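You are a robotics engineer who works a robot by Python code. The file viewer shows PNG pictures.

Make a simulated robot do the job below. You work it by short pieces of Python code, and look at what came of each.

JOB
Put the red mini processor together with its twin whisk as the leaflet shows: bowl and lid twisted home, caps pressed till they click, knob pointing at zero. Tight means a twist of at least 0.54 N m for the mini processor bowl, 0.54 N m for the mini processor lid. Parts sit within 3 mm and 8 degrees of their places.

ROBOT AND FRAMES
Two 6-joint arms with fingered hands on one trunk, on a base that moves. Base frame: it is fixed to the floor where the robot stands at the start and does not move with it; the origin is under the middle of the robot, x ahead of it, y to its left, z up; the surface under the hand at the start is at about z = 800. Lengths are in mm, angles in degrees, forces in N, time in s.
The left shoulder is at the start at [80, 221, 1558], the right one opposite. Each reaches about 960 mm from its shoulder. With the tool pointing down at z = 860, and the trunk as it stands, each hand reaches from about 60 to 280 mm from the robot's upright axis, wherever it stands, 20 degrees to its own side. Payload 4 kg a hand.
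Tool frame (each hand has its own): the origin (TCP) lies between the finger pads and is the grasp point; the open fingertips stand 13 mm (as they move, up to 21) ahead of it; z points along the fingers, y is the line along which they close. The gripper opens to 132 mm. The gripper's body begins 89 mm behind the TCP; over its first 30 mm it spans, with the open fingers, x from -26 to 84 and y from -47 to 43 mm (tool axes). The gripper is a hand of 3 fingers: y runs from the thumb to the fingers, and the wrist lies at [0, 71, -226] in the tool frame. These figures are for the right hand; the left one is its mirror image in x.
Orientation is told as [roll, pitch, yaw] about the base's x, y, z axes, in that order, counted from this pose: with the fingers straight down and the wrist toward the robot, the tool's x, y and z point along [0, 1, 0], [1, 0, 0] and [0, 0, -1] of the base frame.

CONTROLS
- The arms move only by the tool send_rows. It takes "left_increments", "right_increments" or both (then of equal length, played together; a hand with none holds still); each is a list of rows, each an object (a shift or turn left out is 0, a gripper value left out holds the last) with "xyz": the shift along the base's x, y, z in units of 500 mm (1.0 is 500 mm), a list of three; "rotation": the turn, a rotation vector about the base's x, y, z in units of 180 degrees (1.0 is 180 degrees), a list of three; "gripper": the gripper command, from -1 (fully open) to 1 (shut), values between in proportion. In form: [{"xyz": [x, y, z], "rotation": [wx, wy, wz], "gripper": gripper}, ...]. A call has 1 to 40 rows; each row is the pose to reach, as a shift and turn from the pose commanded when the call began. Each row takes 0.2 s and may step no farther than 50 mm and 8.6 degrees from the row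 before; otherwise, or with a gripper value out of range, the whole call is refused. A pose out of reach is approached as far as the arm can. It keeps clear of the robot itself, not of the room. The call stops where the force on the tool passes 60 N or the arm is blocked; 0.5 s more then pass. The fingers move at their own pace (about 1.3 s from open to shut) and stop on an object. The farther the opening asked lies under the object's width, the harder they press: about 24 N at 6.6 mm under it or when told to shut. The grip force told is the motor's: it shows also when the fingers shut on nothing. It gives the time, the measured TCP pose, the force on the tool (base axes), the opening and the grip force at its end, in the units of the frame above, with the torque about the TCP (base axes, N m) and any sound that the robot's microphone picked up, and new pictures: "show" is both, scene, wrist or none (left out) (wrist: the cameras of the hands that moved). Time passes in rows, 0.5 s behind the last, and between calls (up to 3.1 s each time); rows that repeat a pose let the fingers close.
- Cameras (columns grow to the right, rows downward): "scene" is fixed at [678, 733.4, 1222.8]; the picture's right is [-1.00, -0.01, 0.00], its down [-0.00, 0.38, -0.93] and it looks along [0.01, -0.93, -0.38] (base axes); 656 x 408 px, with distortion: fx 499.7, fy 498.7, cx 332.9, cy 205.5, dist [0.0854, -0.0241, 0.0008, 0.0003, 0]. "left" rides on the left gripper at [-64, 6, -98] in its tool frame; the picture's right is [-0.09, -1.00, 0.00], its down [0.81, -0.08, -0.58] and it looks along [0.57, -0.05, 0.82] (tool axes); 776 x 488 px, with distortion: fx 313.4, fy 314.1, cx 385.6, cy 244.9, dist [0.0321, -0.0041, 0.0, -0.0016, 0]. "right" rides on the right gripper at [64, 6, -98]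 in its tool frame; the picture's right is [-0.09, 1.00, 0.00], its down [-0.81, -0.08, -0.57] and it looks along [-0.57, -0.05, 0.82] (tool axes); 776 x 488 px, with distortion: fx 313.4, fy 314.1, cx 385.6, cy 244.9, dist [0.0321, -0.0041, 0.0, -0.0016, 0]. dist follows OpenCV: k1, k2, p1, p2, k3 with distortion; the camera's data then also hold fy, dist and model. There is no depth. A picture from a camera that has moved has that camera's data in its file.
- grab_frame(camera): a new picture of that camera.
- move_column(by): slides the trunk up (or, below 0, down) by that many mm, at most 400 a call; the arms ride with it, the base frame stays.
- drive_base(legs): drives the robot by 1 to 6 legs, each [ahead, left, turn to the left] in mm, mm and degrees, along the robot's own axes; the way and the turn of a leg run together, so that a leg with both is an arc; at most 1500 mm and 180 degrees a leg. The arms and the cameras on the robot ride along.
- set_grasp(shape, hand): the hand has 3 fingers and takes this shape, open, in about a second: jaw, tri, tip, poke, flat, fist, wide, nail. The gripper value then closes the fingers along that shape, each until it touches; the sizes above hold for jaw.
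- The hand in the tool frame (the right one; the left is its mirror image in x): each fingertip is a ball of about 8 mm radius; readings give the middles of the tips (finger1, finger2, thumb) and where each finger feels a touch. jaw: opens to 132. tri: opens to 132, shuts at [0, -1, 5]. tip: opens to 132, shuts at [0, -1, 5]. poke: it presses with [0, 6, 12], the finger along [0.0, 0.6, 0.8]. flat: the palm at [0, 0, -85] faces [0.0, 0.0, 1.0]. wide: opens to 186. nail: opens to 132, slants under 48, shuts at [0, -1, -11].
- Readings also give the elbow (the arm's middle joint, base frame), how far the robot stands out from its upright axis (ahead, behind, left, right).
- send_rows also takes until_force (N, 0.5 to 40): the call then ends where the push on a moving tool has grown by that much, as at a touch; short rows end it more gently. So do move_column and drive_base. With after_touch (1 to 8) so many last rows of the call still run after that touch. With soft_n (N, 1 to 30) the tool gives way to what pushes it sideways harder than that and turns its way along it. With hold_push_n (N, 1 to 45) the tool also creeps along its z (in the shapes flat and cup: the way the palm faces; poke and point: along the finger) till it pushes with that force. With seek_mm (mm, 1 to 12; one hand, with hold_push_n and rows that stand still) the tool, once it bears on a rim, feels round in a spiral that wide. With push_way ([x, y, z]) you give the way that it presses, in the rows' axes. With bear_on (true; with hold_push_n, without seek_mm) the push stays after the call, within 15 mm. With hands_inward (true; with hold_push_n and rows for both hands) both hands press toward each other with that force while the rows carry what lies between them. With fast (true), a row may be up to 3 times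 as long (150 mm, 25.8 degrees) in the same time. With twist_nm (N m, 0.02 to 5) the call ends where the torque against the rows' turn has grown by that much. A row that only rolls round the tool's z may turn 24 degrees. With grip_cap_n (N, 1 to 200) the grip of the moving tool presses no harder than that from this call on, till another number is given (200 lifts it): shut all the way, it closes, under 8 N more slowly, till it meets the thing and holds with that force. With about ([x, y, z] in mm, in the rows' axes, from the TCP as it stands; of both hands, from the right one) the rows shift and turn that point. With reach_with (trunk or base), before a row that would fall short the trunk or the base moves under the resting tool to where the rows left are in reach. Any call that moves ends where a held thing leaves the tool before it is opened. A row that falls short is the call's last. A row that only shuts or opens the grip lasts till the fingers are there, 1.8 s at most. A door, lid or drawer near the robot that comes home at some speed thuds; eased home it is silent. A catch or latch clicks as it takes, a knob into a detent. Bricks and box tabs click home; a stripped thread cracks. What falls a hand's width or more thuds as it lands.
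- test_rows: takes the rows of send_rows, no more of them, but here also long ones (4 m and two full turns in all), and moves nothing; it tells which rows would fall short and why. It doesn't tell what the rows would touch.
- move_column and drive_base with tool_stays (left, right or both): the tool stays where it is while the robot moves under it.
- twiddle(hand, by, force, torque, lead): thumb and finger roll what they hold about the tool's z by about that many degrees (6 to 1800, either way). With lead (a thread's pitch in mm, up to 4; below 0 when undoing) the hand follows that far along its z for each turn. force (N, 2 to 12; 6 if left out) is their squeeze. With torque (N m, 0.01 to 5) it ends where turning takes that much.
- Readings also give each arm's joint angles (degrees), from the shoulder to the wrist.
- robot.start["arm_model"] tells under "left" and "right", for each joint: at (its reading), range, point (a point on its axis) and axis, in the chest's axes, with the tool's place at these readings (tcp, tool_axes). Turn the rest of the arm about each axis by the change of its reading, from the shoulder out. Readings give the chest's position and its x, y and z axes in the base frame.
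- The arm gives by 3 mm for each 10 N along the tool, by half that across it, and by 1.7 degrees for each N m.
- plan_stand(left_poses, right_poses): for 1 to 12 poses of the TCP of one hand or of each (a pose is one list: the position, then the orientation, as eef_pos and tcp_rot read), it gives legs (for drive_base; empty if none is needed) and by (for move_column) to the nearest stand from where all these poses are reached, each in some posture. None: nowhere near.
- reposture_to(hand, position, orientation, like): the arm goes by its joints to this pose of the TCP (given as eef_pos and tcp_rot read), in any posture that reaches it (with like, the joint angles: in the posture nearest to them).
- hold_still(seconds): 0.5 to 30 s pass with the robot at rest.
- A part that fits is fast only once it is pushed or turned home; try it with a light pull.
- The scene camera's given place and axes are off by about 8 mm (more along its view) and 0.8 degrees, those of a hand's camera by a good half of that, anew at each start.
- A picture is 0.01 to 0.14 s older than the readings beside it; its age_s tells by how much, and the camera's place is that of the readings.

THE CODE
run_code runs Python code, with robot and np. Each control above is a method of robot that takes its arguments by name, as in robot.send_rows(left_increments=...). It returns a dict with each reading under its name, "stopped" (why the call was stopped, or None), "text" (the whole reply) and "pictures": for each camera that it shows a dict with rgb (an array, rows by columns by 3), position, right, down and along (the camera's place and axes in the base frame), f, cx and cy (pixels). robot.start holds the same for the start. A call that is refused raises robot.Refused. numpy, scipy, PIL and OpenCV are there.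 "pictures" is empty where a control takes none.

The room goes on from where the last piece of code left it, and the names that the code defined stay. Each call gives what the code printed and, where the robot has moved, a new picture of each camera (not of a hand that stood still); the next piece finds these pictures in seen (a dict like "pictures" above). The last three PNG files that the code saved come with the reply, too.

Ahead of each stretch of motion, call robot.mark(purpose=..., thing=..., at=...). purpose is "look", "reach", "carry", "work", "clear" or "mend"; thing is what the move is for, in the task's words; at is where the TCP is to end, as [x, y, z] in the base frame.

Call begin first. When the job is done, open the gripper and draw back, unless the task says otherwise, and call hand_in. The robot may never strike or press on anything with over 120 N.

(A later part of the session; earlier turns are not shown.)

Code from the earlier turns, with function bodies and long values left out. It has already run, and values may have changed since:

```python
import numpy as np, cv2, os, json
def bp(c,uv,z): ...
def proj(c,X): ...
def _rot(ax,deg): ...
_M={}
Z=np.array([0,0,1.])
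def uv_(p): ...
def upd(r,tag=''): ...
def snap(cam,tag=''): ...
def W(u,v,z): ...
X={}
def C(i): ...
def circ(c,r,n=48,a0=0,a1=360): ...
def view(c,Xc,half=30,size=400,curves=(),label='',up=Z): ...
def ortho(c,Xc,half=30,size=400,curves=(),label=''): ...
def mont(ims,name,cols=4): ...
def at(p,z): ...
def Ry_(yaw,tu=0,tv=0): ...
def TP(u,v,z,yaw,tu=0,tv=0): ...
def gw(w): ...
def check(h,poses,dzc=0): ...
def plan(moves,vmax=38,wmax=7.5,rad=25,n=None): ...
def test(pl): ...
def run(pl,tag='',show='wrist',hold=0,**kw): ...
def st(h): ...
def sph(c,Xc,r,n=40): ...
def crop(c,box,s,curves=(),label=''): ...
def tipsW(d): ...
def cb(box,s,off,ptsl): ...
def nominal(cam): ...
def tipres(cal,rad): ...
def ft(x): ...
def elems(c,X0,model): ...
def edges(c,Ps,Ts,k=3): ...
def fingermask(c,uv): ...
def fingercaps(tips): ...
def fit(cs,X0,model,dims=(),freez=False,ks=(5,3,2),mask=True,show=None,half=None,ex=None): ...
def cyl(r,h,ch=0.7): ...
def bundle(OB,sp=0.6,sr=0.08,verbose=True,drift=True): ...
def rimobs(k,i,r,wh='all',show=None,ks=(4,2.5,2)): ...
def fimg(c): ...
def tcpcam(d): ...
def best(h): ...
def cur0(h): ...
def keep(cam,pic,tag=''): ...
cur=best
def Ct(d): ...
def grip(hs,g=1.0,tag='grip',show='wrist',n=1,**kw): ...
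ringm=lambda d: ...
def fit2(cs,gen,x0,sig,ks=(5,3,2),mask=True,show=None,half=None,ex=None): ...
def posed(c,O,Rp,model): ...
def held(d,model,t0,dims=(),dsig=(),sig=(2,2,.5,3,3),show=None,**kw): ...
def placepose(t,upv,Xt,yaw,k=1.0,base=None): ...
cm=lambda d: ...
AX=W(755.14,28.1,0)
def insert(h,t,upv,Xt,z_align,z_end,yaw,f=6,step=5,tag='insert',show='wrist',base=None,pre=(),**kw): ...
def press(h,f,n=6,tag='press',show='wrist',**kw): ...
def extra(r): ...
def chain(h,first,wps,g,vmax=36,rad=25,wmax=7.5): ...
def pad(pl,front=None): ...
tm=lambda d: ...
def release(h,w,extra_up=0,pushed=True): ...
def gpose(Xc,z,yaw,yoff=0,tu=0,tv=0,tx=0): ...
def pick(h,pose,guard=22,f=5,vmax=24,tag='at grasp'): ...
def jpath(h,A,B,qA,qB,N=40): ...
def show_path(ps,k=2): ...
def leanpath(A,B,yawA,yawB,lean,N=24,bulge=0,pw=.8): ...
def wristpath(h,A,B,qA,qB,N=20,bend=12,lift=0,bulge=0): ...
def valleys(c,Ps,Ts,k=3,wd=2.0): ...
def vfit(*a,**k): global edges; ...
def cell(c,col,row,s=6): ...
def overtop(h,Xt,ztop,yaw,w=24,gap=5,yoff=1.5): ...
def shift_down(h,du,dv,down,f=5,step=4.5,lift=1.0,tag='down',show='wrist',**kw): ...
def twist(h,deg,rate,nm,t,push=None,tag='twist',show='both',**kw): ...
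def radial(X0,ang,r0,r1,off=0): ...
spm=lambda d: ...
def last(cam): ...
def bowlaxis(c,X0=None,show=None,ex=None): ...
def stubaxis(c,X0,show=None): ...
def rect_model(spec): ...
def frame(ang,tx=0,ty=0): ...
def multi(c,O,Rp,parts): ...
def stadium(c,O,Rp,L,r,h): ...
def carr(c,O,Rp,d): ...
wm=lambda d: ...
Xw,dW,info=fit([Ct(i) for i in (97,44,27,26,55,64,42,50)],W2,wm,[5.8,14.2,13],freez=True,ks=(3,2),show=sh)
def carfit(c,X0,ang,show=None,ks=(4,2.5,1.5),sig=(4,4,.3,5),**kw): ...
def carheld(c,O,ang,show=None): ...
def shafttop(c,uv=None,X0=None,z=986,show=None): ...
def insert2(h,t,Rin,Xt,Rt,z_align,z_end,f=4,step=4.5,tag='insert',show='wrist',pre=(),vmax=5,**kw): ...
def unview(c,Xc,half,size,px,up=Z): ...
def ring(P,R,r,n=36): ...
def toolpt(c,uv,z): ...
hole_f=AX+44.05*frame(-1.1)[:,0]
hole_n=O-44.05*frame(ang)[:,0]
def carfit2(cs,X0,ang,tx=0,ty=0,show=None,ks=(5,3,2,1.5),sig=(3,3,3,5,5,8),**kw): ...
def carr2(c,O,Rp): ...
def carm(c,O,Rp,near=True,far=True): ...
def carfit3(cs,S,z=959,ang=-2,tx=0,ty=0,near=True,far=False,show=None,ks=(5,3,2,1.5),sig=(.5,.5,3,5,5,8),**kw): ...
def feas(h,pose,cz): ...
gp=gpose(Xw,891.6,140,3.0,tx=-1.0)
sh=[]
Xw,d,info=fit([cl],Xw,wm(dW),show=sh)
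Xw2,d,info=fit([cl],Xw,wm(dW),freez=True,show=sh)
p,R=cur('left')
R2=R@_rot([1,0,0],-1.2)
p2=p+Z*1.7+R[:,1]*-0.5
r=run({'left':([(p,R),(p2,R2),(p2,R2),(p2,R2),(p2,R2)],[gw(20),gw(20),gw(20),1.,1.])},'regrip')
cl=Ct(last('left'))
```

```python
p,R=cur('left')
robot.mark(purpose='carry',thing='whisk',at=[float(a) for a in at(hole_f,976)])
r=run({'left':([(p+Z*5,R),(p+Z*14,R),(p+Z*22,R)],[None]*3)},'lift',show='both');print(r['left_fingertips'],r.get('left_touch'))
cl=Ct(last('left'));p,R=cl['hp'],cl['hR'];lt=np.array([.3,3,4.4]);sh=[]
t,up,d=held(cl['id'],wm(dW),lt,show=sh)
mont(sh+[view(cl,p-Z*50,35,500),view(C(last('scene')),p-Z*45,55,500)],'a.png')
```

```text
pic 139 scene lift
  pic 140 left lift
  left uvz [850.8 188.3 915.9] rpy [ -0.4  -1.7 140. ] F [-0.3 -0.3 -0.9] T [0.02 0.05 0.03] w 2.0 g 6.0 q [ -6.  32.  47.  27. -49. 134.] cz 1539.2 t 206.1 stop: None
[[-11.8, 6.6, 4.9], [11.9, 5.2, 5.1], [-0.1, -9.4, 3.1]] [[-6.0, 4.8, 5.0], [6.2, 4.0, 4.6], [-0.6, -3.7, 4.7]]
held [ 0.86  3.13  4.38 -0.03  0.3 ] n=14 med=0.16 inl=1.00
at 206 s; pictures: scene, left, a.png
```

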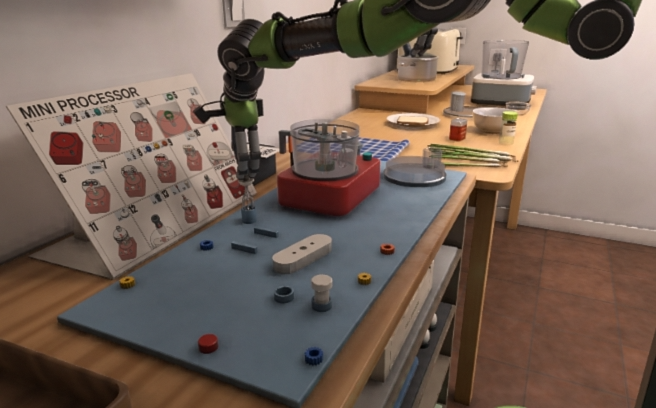

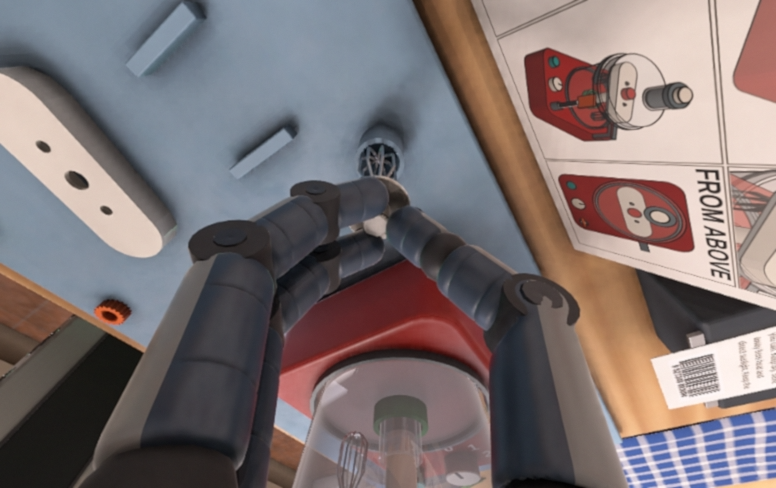

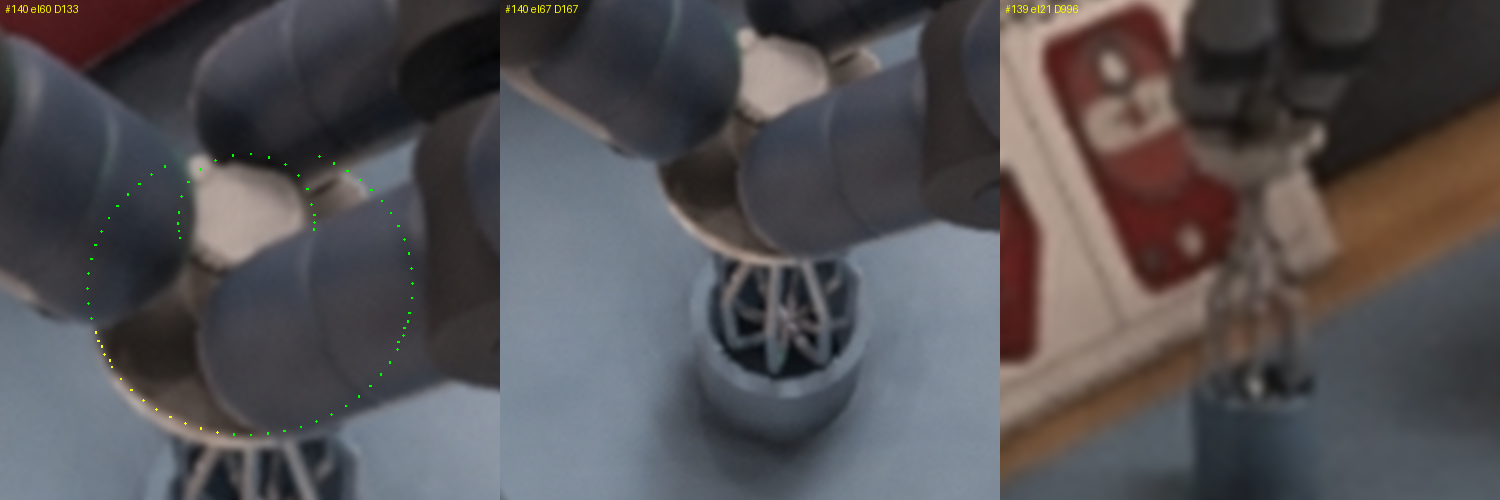

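```python
hub=toolpt(cl,unview(cl,p-Z*50,35,500,(287,318)),78.6);print(hub)
wt=np.array([.2,3.1,4.4]);wb=hub;wup=(wt-wb)/np.linalg.norm(wt-wb);w_bot=wt-wup*77;w_fl=wt-wup*14.3
hole_f=W(799.7,23.7,963)
hov=placepose(w_bot,wup,at(hole_f,984),86)
wl=[(p+Z*28,R),TP(835,165,1020,125),TP(812,105,1088,102),(hov[0]+W(1,22,14),hov[1]),hov]
pl=plan({'left':(wl,None)},vmax=32,rad=20)
for (a,Ra) in pl['left'][0]: print(uv_(a+Ra@w_bot).round(0),np.linalg.norm((a+Ra@w_bot-AX)[:2]).round(0))
if test(pl):
    r=run(pl,'whisk hover',show='both');print(r['left_fingertips'],r.get('left_touch'))
    cl=Ct(last('left'));p,R=cl['hp'],cl['hR'];cr=C(snap('right')['id'])
    Pb=p+R@wb
    sh=[view(cl,Pb,25,500,[[Pb]]),view(cr,Pb+Z*20,50,500,[[Pb],[p+R@wt]]),view(C(last('scene')),Pb+Z*20,60,500,[[Pb],[p+R@wt]])]
    x=carfit3(cl,W(756,28,0),960.5,-5.9,0,-3.2,show=sh,sig=(2,2,.3,3,1,1))
    x2=carfit3(cr,W(756,28,0),960.5,-5.9,0,-3.2,show=sh,sig=(2,2,.3,3,1,1))
    mont(sh,'a.png',3)
```

```text
[ 1.04  3.64 78.6 ]
[846. 192. 849.] 187.0
[843. 187. 877.] 182.0
[838. 179. 904.] 172.0
[833. 169. 931.] 161.0
[827. 154. 954.] 145.0
[821. 137. 974.] 127.0
[814. 120. 993.] 109.0
[ 809.   99. 1004.] 89.0
[ 805.   73. 1002.] 67.0
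[801.  48. 996.] 50.0
[800.  31. 989.] 45.0
[800.  24. 984.] 45.0
left 12 margin 24 err 0.1 qend [-19.  37.  64.  39. -88. 108.]
every row is in reach
  pic 141 scene whisk hover
  pic 142 left whisk hover
  left uvz [ 796.8   19.4 1064.2] rpy [-0.4  0.5 86.1] F [0.5 0.6 0. ] T [-0.03 -0.03 -0.01] w 1.7 g 6.1 q [-19.  36.  66.  39. -89. 109.] cz 1538.5 t 209.6 stop: None
[[-11.8, 6.6, 4.9], [11.9, 5.2, 5.1], [-0.1, -9.4, 3.1]] [[-5.5, 4.5, 5.0], [5.6, 3.9, 5.3], [-0.3, -3.6, 5.2]]
  pic 143 right 
carrier [756.33  27.49 960.46] [-6.1  0.  -3. ] n=44 med=0.12 inl=0.98
carrier [756.15  26.93 960.44] [-5.8 -0.4 -3.6] n=162 med=0.17 inl=0.83
at 210 s; pictures: scene, left, a.png
```

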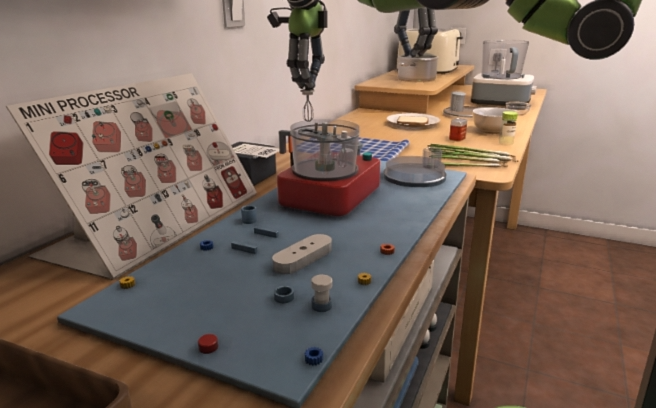

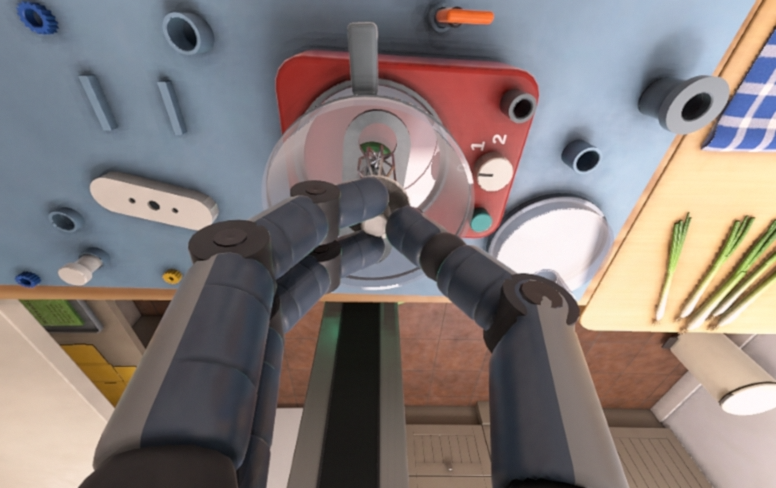

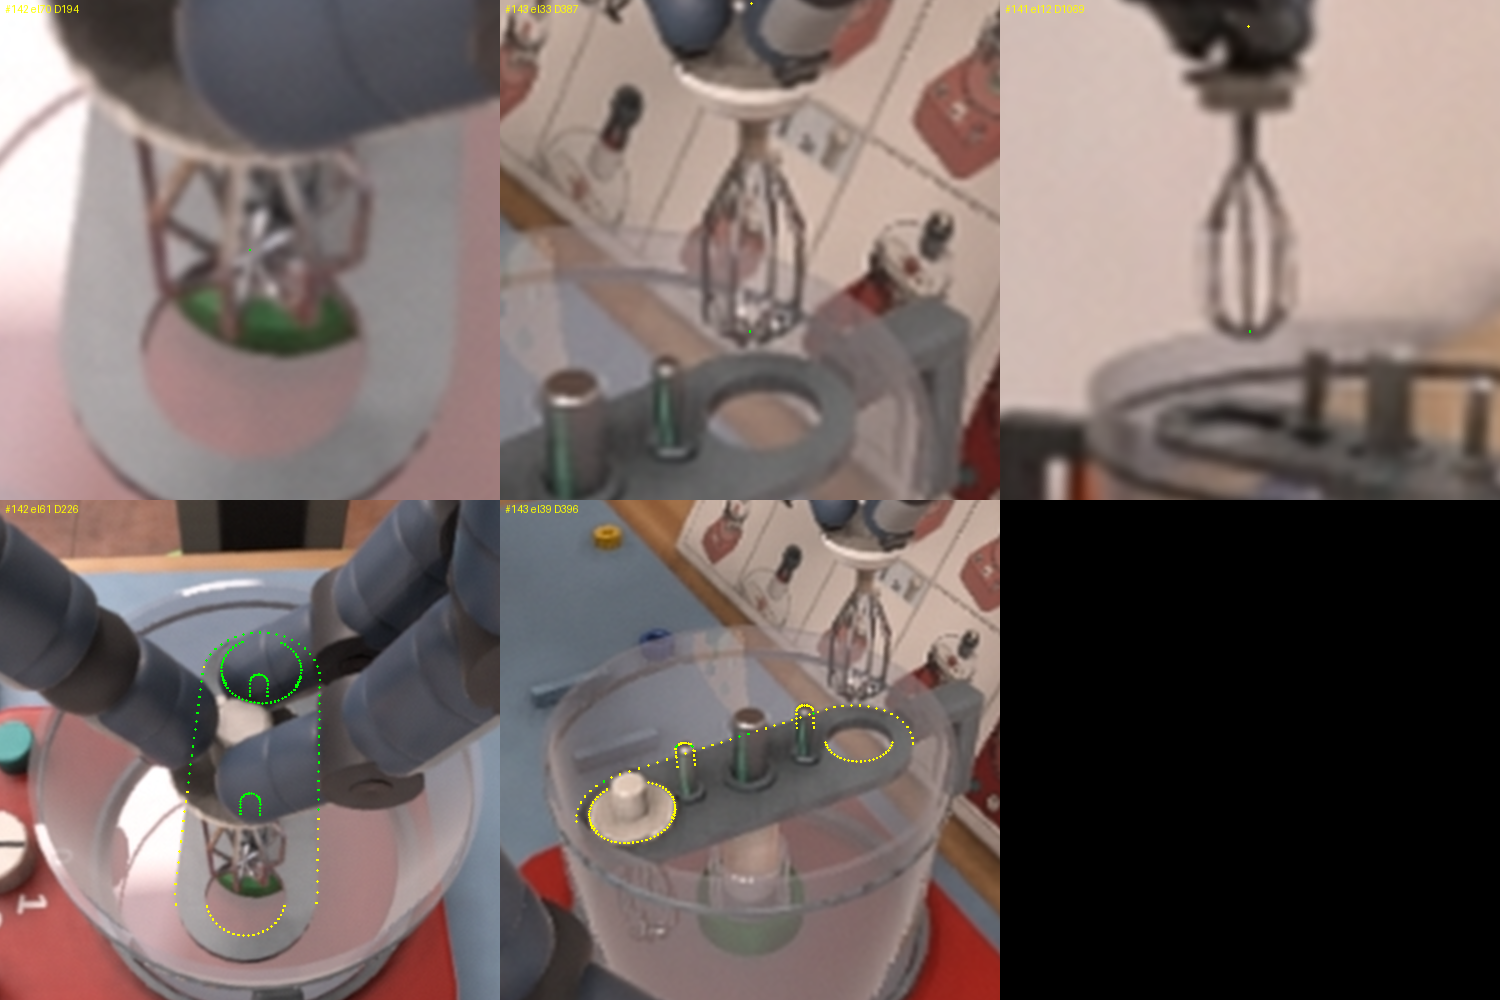

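```python
wb=toolpt(cl,unview(cl,Pb,25,500,(257,254)),78.6);print(wb)
wup=(wt-wb)/np.linalg.norm(wt-wb);w_bot=wt-wup*77;w_fl=wt-wup*14.3
hole_f=x[:3]+44.05*frame(*x[3:])[:,0];print(uv_(hole_f),uv_(p+R@w_bot))
ps=[]
for zb in np.arange(980,910,-4.8):
    yaw=np.interp(zb,[908,985],[84,86]);ps.append(placepose(w_bot,wup,at(hole_f,zb),yaw))
pl={'left':(ps,[None]*len(ps))}
r=run(pl,'whisk in',show='both',until_force=3);print(r['left_fingertips'],r.get('left_touch'))
cl=Ct(last('left'));p,R=cl['hp'],cl['hR'];print('flange at',uv_(p+R@w_fl));cr=C(snap('right')['id'])
sh=[];x=carfit3(cl,W(756,28,0),960.5,-5.9,0,-3.2,show=sh,sig=(2,2,.3,3,1,1))
x2=carfit3(cr,W(756,28,0),960.5,-5.9,0,-3.2,show=sh,sig=(2,2,.3,3,1,1))
h2=x[:3]+44.05*frame(*x[3:])[:,0];print(uv_(h2));pf=p+R@w_fl
sh+=[view(cr,h2,40,500),ortho(cl,h2,26,500,[circ(h2,12.25)]),ortho(cl,pf+Z*2,22,500,[circ(pf+Z*2,15),circ(pf+Z*14.3,5.9)]),view(C(last('scene')),h2,50,500)]
mont(sh,'a.png',3)
```

```text
[ 0.65  4.36 78.6 ]
[800.07  22.83 962.81] [796.88  23.13 982.75]
  pic 144 scene whisk in
  pic 145 left whisk in
  left uvz [801.2  21.1 995.1] rpy [-0.8  0.8 84.1] F [ 0.4  0.4 -0.4] T [ 0.   -0.01  0.  ] w 1.6 g 5.9 q [-19.  37.  53.  40. -81.  99.] cz 1538.5 t 213.0 stop: None
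[[-11.8, 6.6, 4.9], [11.9, 5.2, 5.1], [-0.8, -8.7, 3.0]] [[-5.9, 4.6, 5.2], [6.3, 4.9, 5.2], [0.1, -3.0, 4.6]]
flange at [801.51  24.18 976.39]
  pic 146 right 
carrier [755.97  27.44 960.41] [-5.3 -0.7 -3.4] n=106 med=0.61 inl=0.59
carrier [756.11  26.93 960.46] [-5.9 -0.5 -3.6] n=161 med=0.19 inl=0.80
[799.76  23.39 963.05]
at 213 s; pictures: scene, left, a.png
```

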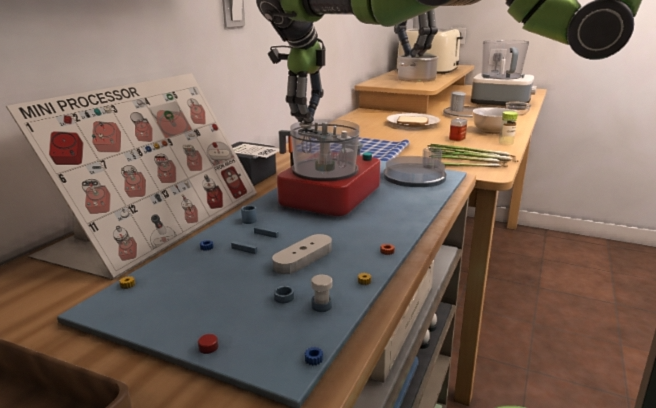

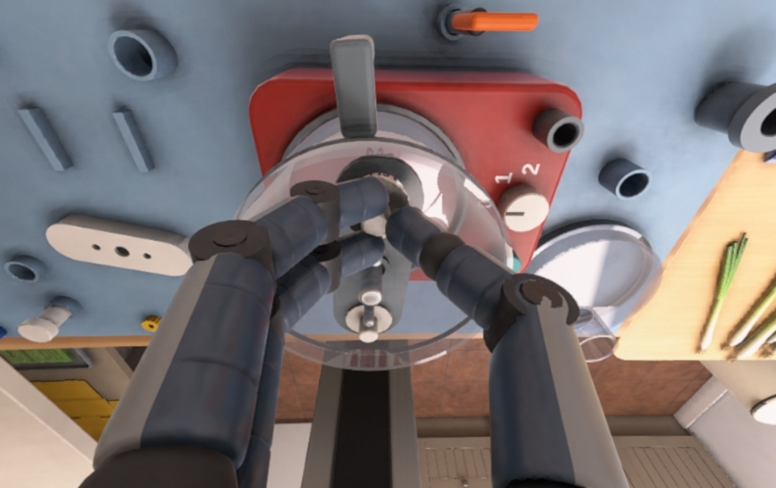

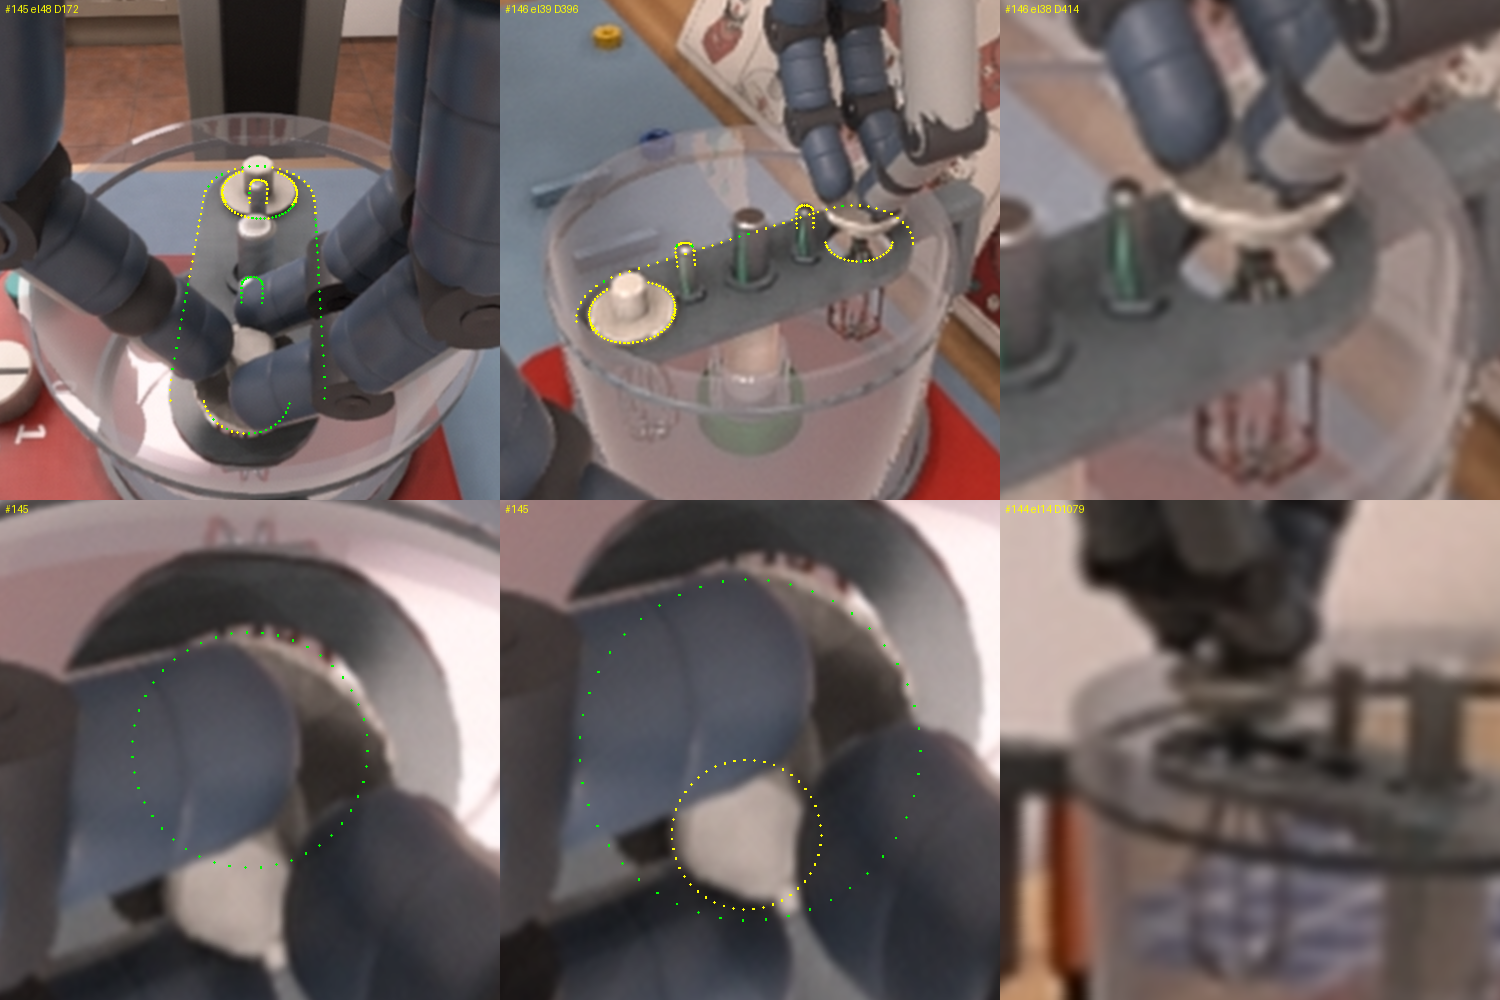

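```python
rows=[W(-.8,-.7,-1),W(-1.2,-1.0,-4),W(-1.2,-1.0,-8),W(-1.2,-1.0,-11.5),W(-1.1,-.6,-14),W(-.9,1.2,-15.5),W(-.8,3.0,-16.6)]
r=upd(robot.send_rows(left_increments=[{'xyz':[float(a) for a in x_/500]} for x_ in rows],until_force=3,show='both'),'whisk seat');extra(r);st('left');print(r['left_fingertips'],r.get('left_touch'))
cl=Ct(last('left'));p,R=cl['hp'],cl['hR'];print('flange at',uv_(p+R@w_fl));cr=C(snap('right')['id'])
sh=[];x=carfit3(cl,W(756,28,0),959,-2,0,0,far=True,show=sh,sig=(2,2,1,3,3,3))
x2=carfit3(cr,W(756,27,0),959,-2,0,0,far=True,show=sh,sig=(.5,.5,2,3,3,3))
h2=x[:3]+44.05*frame(*x[3:])[:,0];print(uv_(h2));pf=p+R@w_fl
sh+=[view(cr,h2,40,500),view(C(last('scene')),at(AX,955),70,500)]
mont(sh,'a.png',4)
```

```text
pic 147 scene whisk seat
  pic 148 left whisk seat
  left uvz [800.2  24.3 979.2] rpy [-0.8  0.9 84. ] F [-0.4  0.6 -0.2] T [-0.   -0.02 -0.04] w 1.6 g 6.0 q [-19.  37.  50.  40. -79.  97.] cz 1538.5 t 214.8 stop: None
[[-11.8, 6.6, 4.9], [11.9, 5.2, 5.1], [-0.8, -8.7, 3.0]] [[-6.6, 5.4, 4.7], [5.9, 4.1, 4.9], [0.1, -3.1, 5.3]]
flange at [800.5   27.36 960.42]
  pic 149 right 
carrier [755.52  28.53 959.75] [-2.6 -0.9  0.8] n=132 med=0.53 inl=0.61
carrier [756.26  27.02 960.86] [-2.7 -1.6 -0.3] n=182 med=0.17 inl=0.84
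[799.53  26.56 959.15]
at 215 s; pictures: scene, left, a.png
```

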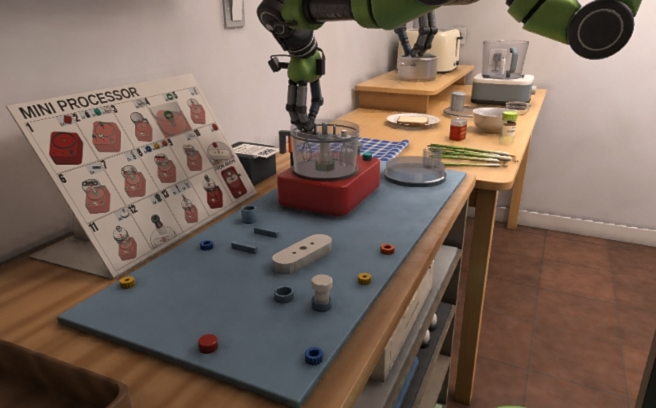

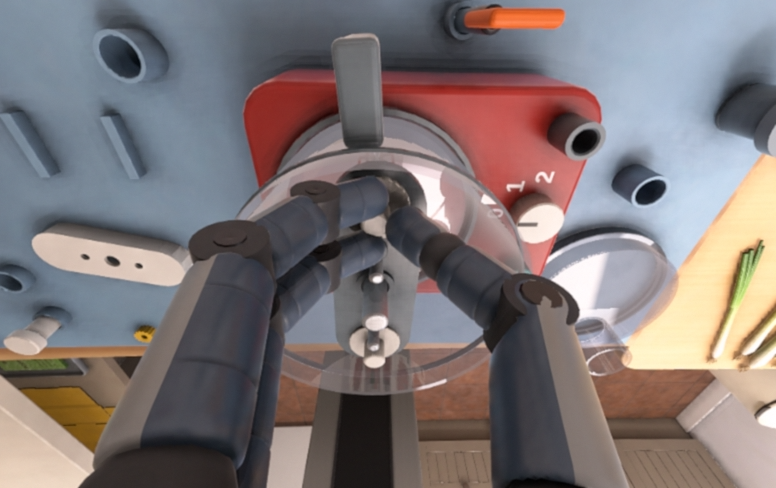

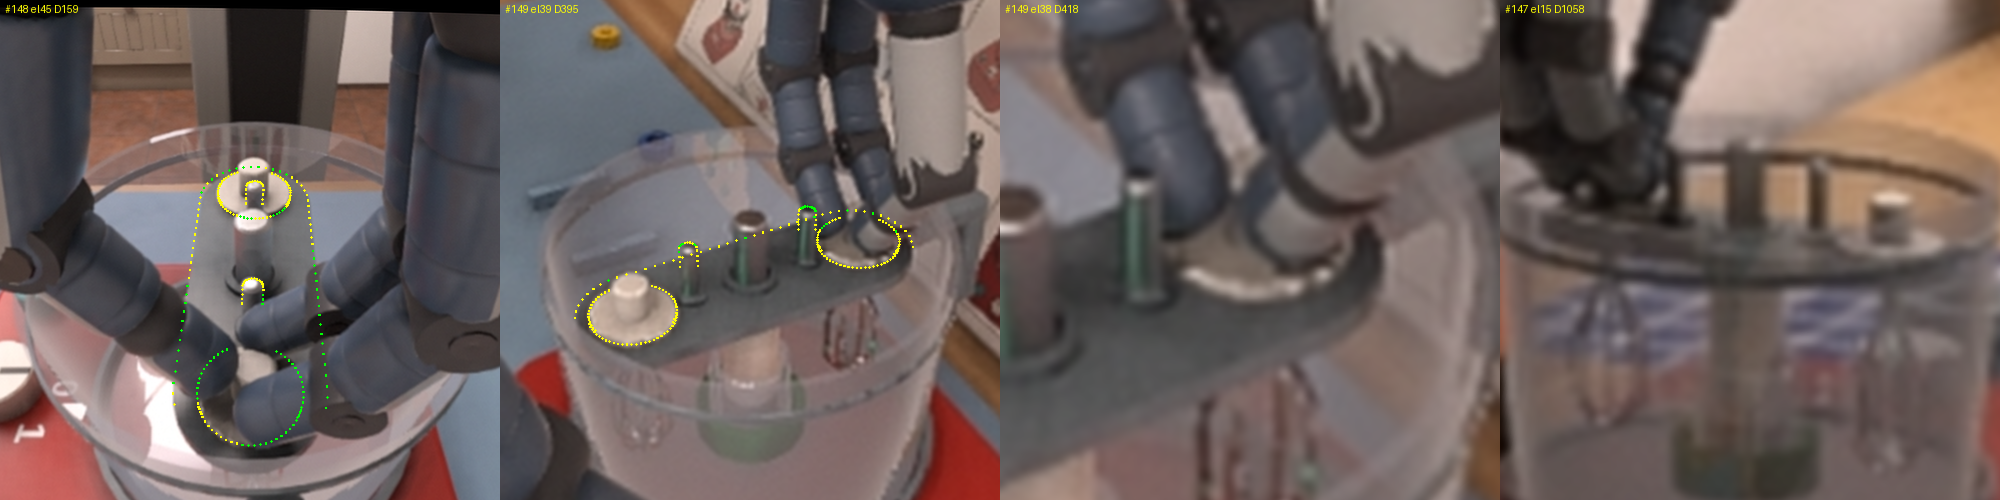

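```python
print(_M['right']['rng'])
for pose in [(640,-190,985,150),(640,-190,1020,150),(660,-170,1000,148),(680,-170,1010,155),(690,-150,1010,150),(700,-160,1020,150)]:
    print(pose,feas('right',TP(*pose),1408))
c0=Ct(last('right'));c1=dict(c0);c1['position']=c0['position']-Z*130
for z in (959,975,990,1010): print(z,proj(c1,np.array([at(AX,z),at(hole_f,z),at(hole_n,z)])).round(0).tolist())
for k in ('blue1','blue2','yellow1','yellow2','orange'): print(k,uv_(X[k]))
ims=[view(C(i),X['blue2'],22,400) for i in (145,148,142)]
mont(ims,'a.png')
```

```text
[[-107.  107.]
 [ -66.  124.]
 [   2.  147.]
 [-164.  164.]
 [-115.  115.]
 [-172.  172.]]
(640, -190, 985, 150) (np.float64(15.378268359353171), array([   0.2 ,    1.16,  125.97,  -18.69,  -91.09, -156.62]))
(640, -190, 1020, 150) (np.float64(13.326862885414585), array([   0.2 ,    4.44,  129.07,  -18.83,  -97.12, -158.67]))
(660, -170, 1000, 148) (np.float64(18.736587933871505), array([  -3.31,    5.53,  123.66,  -21.92,  -94.51, -153.26]))
(680, -170, 1010, 155) (np.float64(12.338304126628003), array([  -2.02,    8.53,  121.78,  -17.06,  -93.44, -159.66]))
(690, -150, 1010, 150) (np.float64(18.822561445177456), array([  -5.67,   10.46,  119.17,  -22.14,  -95.03, -153.18]))
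(700, -160, 1020, 150) (np.float64(17.26724245833472), array([  -4.11,   12.55,  118.28,  -21.28,  -95.7 , -154.73]))
959 [[425.0, 442.0], [381.0, 453.0], [471.0, 428.0]]
975 [[427.0, 463.0], [380.0, 473.0], [475.0, 450.0]]
990 [[429.0, 485.0], [380.0, 495.0], [480.0, 472.0]]
1010 [[432.0, 518.0], [380.0, 527.0], [487.0, 506.0]]
blue1 [544.79 508.37 820.91]
blue2 [849.56 320.31 821.84]
yellow1 [553.7  312.63 821.31]
yellow2 [882.25 471.17 821.85]
orange [553.6  201.74 820.95]
at 215 s; pictures: a.png
```

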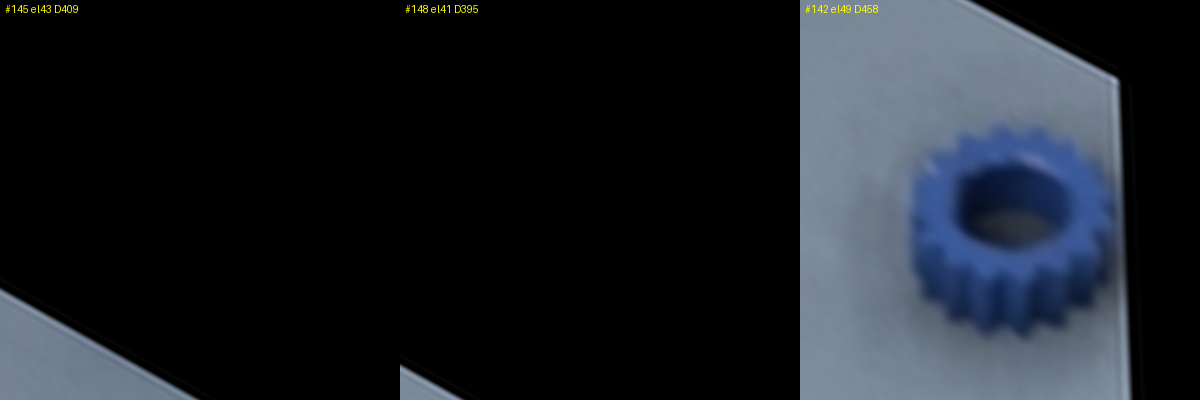

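```python
p,R=cur('left')
G=W(847,320,822)
first=([(p,R),(p+Z*.5,R)],[gw(11)]*2,0)
tgt=gpose(G,972,125,1.5,tx=-1.5)
ps,gs=chain('left',first,[(p+Z*34,R),TP(808,110,1020,98),TP(838,260,1000,120),tgt],lambda n:[gw(11)]*2+[gw(40)]*(n-2),rad=20)
pl={'left':(ps,gs)}
for a,b in ps: print(uv_(a).round(0),end=' ')
if test(pl):
    robot.mark(purpose='reach',thing='blue gear',at=[float(a) for a in at(G,826)])
    r=run(pl,'to blue',show=None)
    r=upd(robot.move_column(by=-108));extra(r);st('left');st('right')
    cl=Ct(snap('left','hover blue2')['id']);cr=C(snap('right')['id'])
    sh=[];x2=carfit3(cr,W(756,27,0),959,-2,0,0,far=True,show=sh,sig=(2,2,2,3,3,3))
    sh+=[view(cl,G,22,500),ortho(cl,G,20,500)];mont(sh,'a.png')
```

```text
[800.  24. 979.] [800.  24. 980.] [800.  24. 996.] [ 802.   46. 1015.] [ 805.   78. 1017.] [ 809.  110. 1019.] [ 814.  141. 1016.] [ 820.  172. 1012.] [ 827.  203. 1008.] [ 833.  234. 1003.] [839. 265. 997.] [843. 292. 985.] [846. 310. 976.] [848. 319. 972.] left 14 margin 31 err 0.2 qend [  8.  34.  55.  36. -72. 110.]
every row is in reach
  left uvz [846.  321.8 972.9] rpy [  0.1  -1.6 124.7] F [-0.4  0.1 -0.7] T [-0.02 -0.01 -0.01] w 39.1 g 0.0 q [  8.  33.  57.  36. -74. 111.] cz 1537.7 t 219.2 stop: None
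  left uvz [846.5 321.7 864.6] rpy [  0.1  -1.6 124.7] F [ 0.2 -0.2 -0.2] T [-0.06  0.03  0.05] w 39.1 g 0.1 q [  8.  33.  56.  36. -73. 110.] cz 1434.6 t 221.0 stop: None
  right uvz [ 642.7 -188.6 1007.8] rpy [  0.1  -0.2 149.9] F [ 0.6  0.5 -0.2] T [-0.04 -0.01  0.01] w 11.2 g 0.1 q [   0.    1.  126.  -19.  -91. -156.] cz 1434.6 t 221.0 stop: None
  pic 150 left hover blue2
  pic 151 right 
carrier [755.99  28.   961.51] [-2.  -2.7 -0.1] n=188 med=0.27 inl=0.88
at 221 s; pictures: scene, right, left, a.png
```

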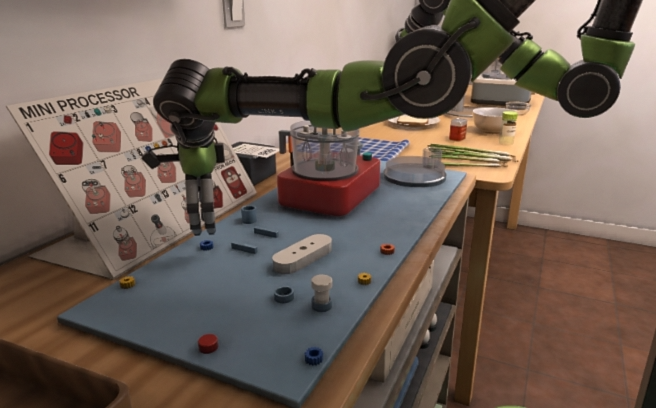

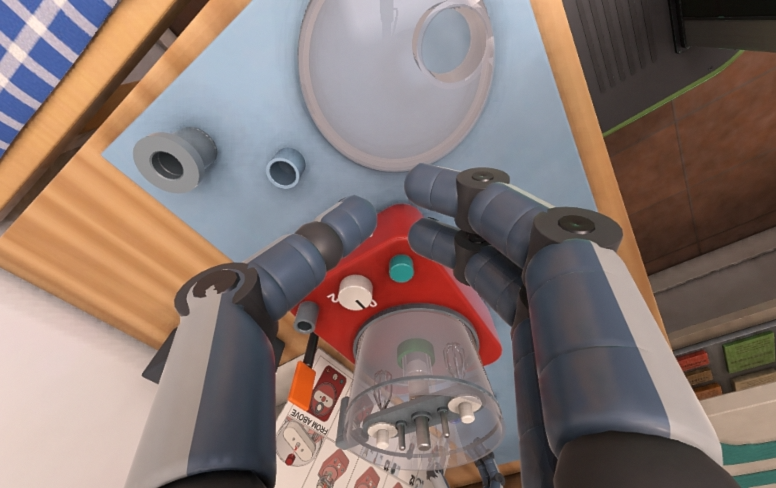

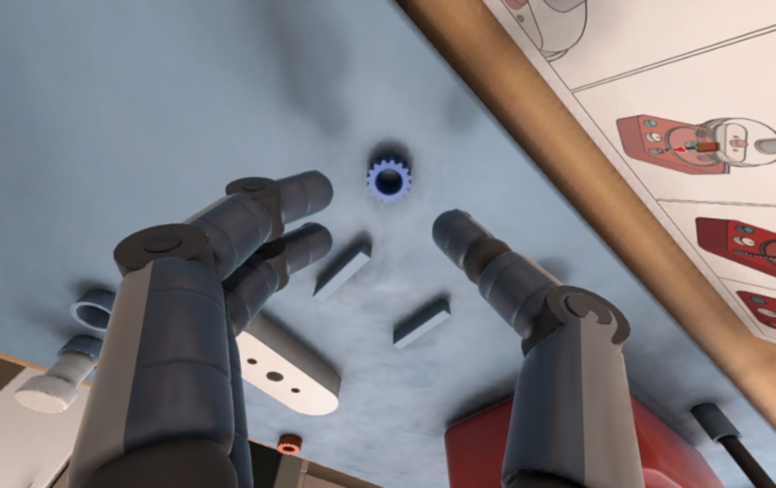

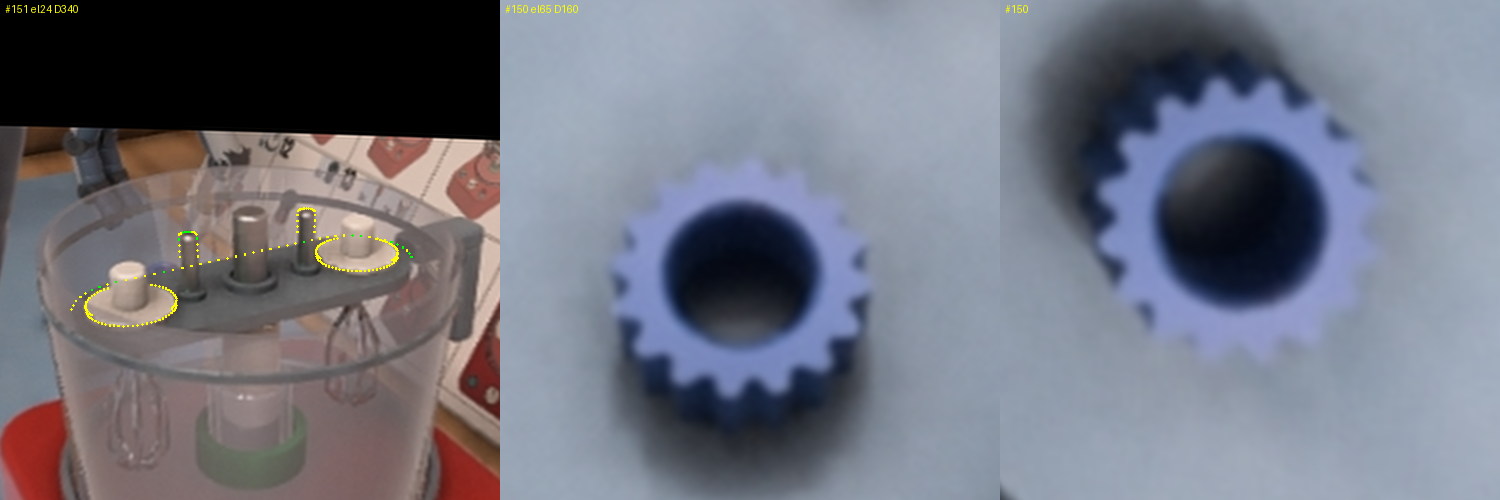

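```python
gm=lambda d:[('arc',d[0],0,'all'),('arc',d[0],-d[1],(130,230))]
sh=[]
G,d,info=fit([cl],W(849.3,320.8,822),gm,dims=(6.8,10),show=sh,half=16,ks=(3,2,1.5));print(uv_(G),d,info)
G2,d2,info=fit([cl,C(142)],G,[('arc',d[0],0,'all')],freez=True,show=sh,half=16,ks=(3,2,1.5));print(uv_(G2),info)
for cc in (cr,C(149),C(146)):
    x2=carfit3(cc,W(756,27,0),960,-2 if cc['id']!=146 else -6,0,0 if cc['id']!=146 else -3,far=cc['id']!=146,sig=(2,2,2,3,3,3))
    S,_,info=fit([cc],at(x2[:3],986),[('arc',5.7,-.6,(80,280)),('side',5.85,-1.5,5.85,-12)],ks=(3,2,1.5),show=sh,half=16);print('shaft at z 986',uv_(S),info)
    o=cc['position'];dd=(S-o);k=((x2[:2]-o[:2])@dd[:2])/(dd[:2]@dd[:2]);print('  shaft top over carrier centre',(o+dd*k)[2]-x2[2])
mont(sh,'a.png',3)
```

```text
[849.28 320.77 822.  ] [6.9  9.73] n=37 med=0.14 inl=1.00
[848.95 320.43 820.89] n=52 med=0.28 inl=0.69
carrier [755.89  27.81 961.61] [-1.9 -2.7 -0.1] n=189 med=0.28 inl=0.87
shaft at z 986 [753.55  23.39 986.  ] n=23 med=0.23 inl=0.87
  shaft top over carrier centre 22.30634363645777
carrier [756.58  27.58 960.34] [-2.9 -1.4 -0.5] n=184 med=0.19 inl=0.82
shaft at z 986 [756.64  27.93 986.  ] n=23 med=0.13 inl=0.87
  shaft top over carrier centre 25.911296831785876
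carrier [756.31  27.33 960.07] [-6.3 -0.7 -3.9] n=161 med=0.17 inl=0.81
shaft at z 986 [756.48  27.7  986.  ] n=23 med=0.11 inl=0.96
  shaft top over carrier centre 26.239845375781897
at 221 s; pictures: a.png
```

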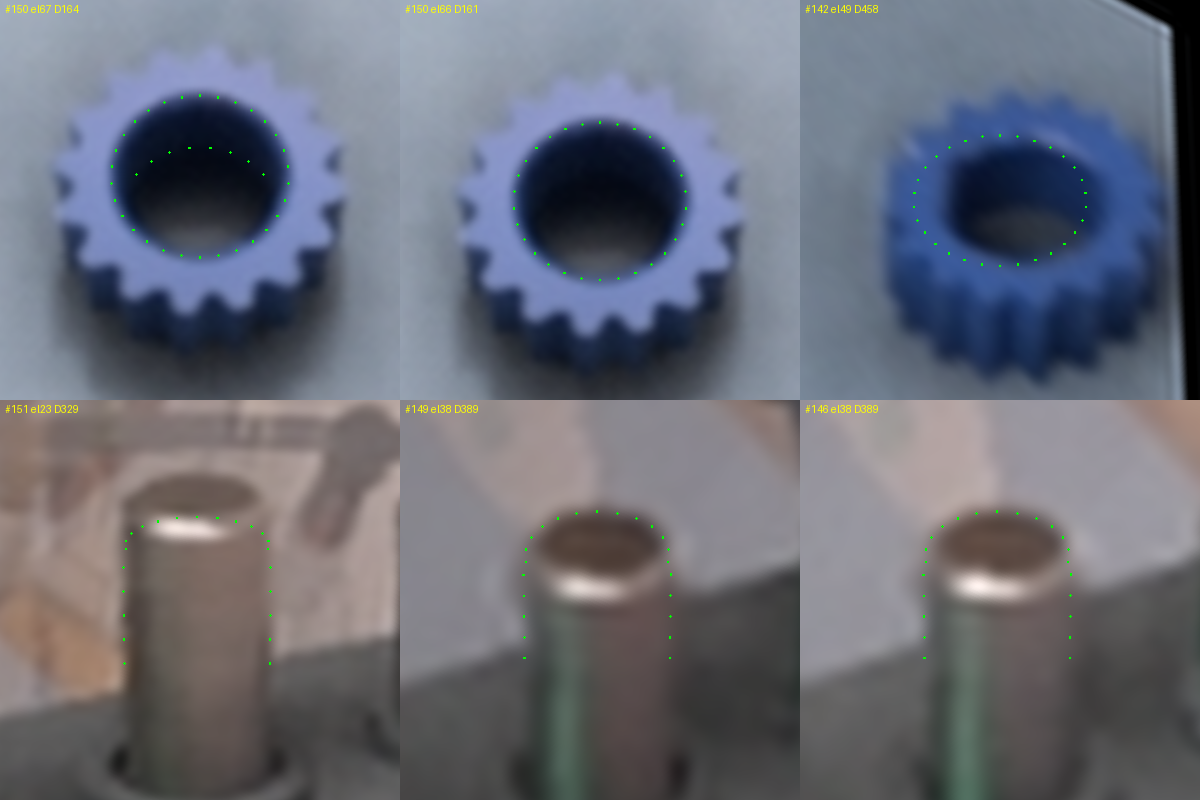

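```python
G=bp(cl,proj(cl,G[None])[0],821.7)
gp=gpose(G,825.8,125,1.5,tx=-1.5)
r=pick('left',gp,guard=16,f=3)
cl=Ct(last('left'));sh=[]
G,d,info=fit([cl],G,[('arc',6.85,0,'all')],show=sh,half=22,ks=(3,2,1.5));print(uv_(G),info,'in tool',cl['hR'].T@(G-cl['hp']));print(r['left_fingertips'])
sh.append(view(C(last('scene')) if False else C(snap('scene')['id']),G,35,400));mont(sh,'a.png')
```

```text
left uvz [850.2 319.1 841.5] rpy [  0.3  -1.3 125.1] F [ 0.1  0.3 -0.3] T [-0.02  0.01  0.02] w 39.1 g 0.0 q [  8.  34.  49.  37. -69. 108.] cz 1434.6 t 222.3 stop: None
  pic 152 left at grasp
  left uvz [849.4 319.7 827.9] rpy [ -0.2  -1.6 125.2] F [-0.3  0.3  0.5] T [-0.01 -0.04  0.  ] w 40.0 g 0.0 q [  8.  35.  46.  37. -66. 106.] cz 1434.6 t 223.9 stop: stopped in row 4 (left hand): the force on the tool changed by as much as was asked; the commanded pose now lies on the row's line, as far along as the tool got
   touch [None, None, [1.8, -30.7, 14.1]]
[848.72 320.73 821.7 ] n=30 med=0.34 inl=0.87 in tool [-0.02  1.01  6.24]
[[-12.9, 28.0, 4.6], [12.3, 27.7, 5.1], [0.6, -28.4, 4.3]]
  pic 153 scene
at 224 s; pictures: scene, left, a.png
```

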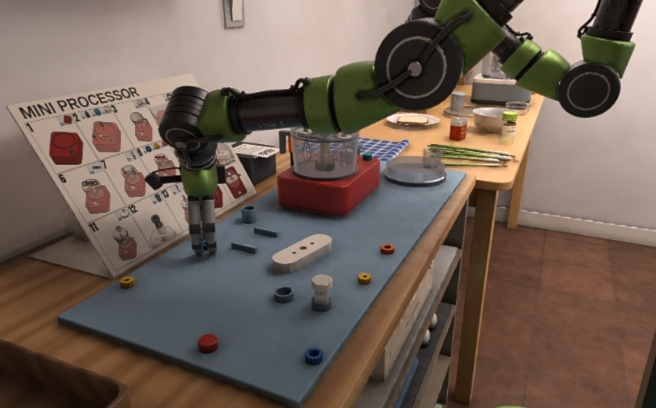

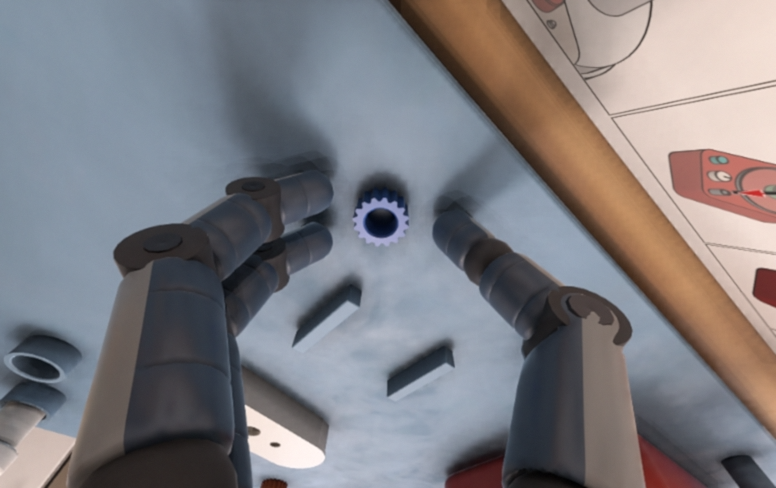

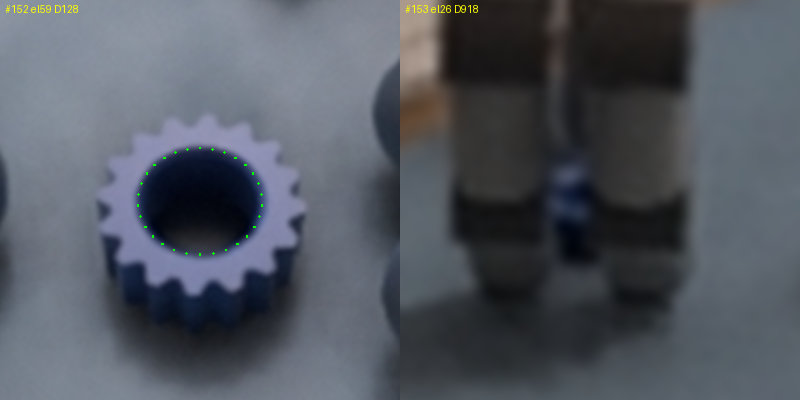

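```python
r=grip('left',1.0,grip_cap_n=8,n=2);print(r.get('left_touch'))
cl=Ct(last('left'));mont([view(cl,G,30,700)],'a.png')
```

```text
pic 154 left grip
  >> left_mean force: [0.02, -0.26, 0.37] | right_mean force: [-0.06, -0.08, -0.07]
  left uvz [849.3 319.8 828. ] rpy [ -0.3  -1.7 125.2] F [0.3 0.1 0.7] T [-0.01 -0.07 -0.05] w 12.1 g 5.6 q [  8.  35.  46.  37. -66. 106.] cz 1432.4 t 225.9 stop: None
   tips [[-11.2, 14.6, 5.2], [12.3, 13.1, 4.7], [0.2, -13.7, 3.9]]
[[-7.9, 9.7, 5.7], [8.1, 8.9, 5.9], [0.9, -6.9, 5.0]]
at 226 s; pictures: scene, left, a.png
```

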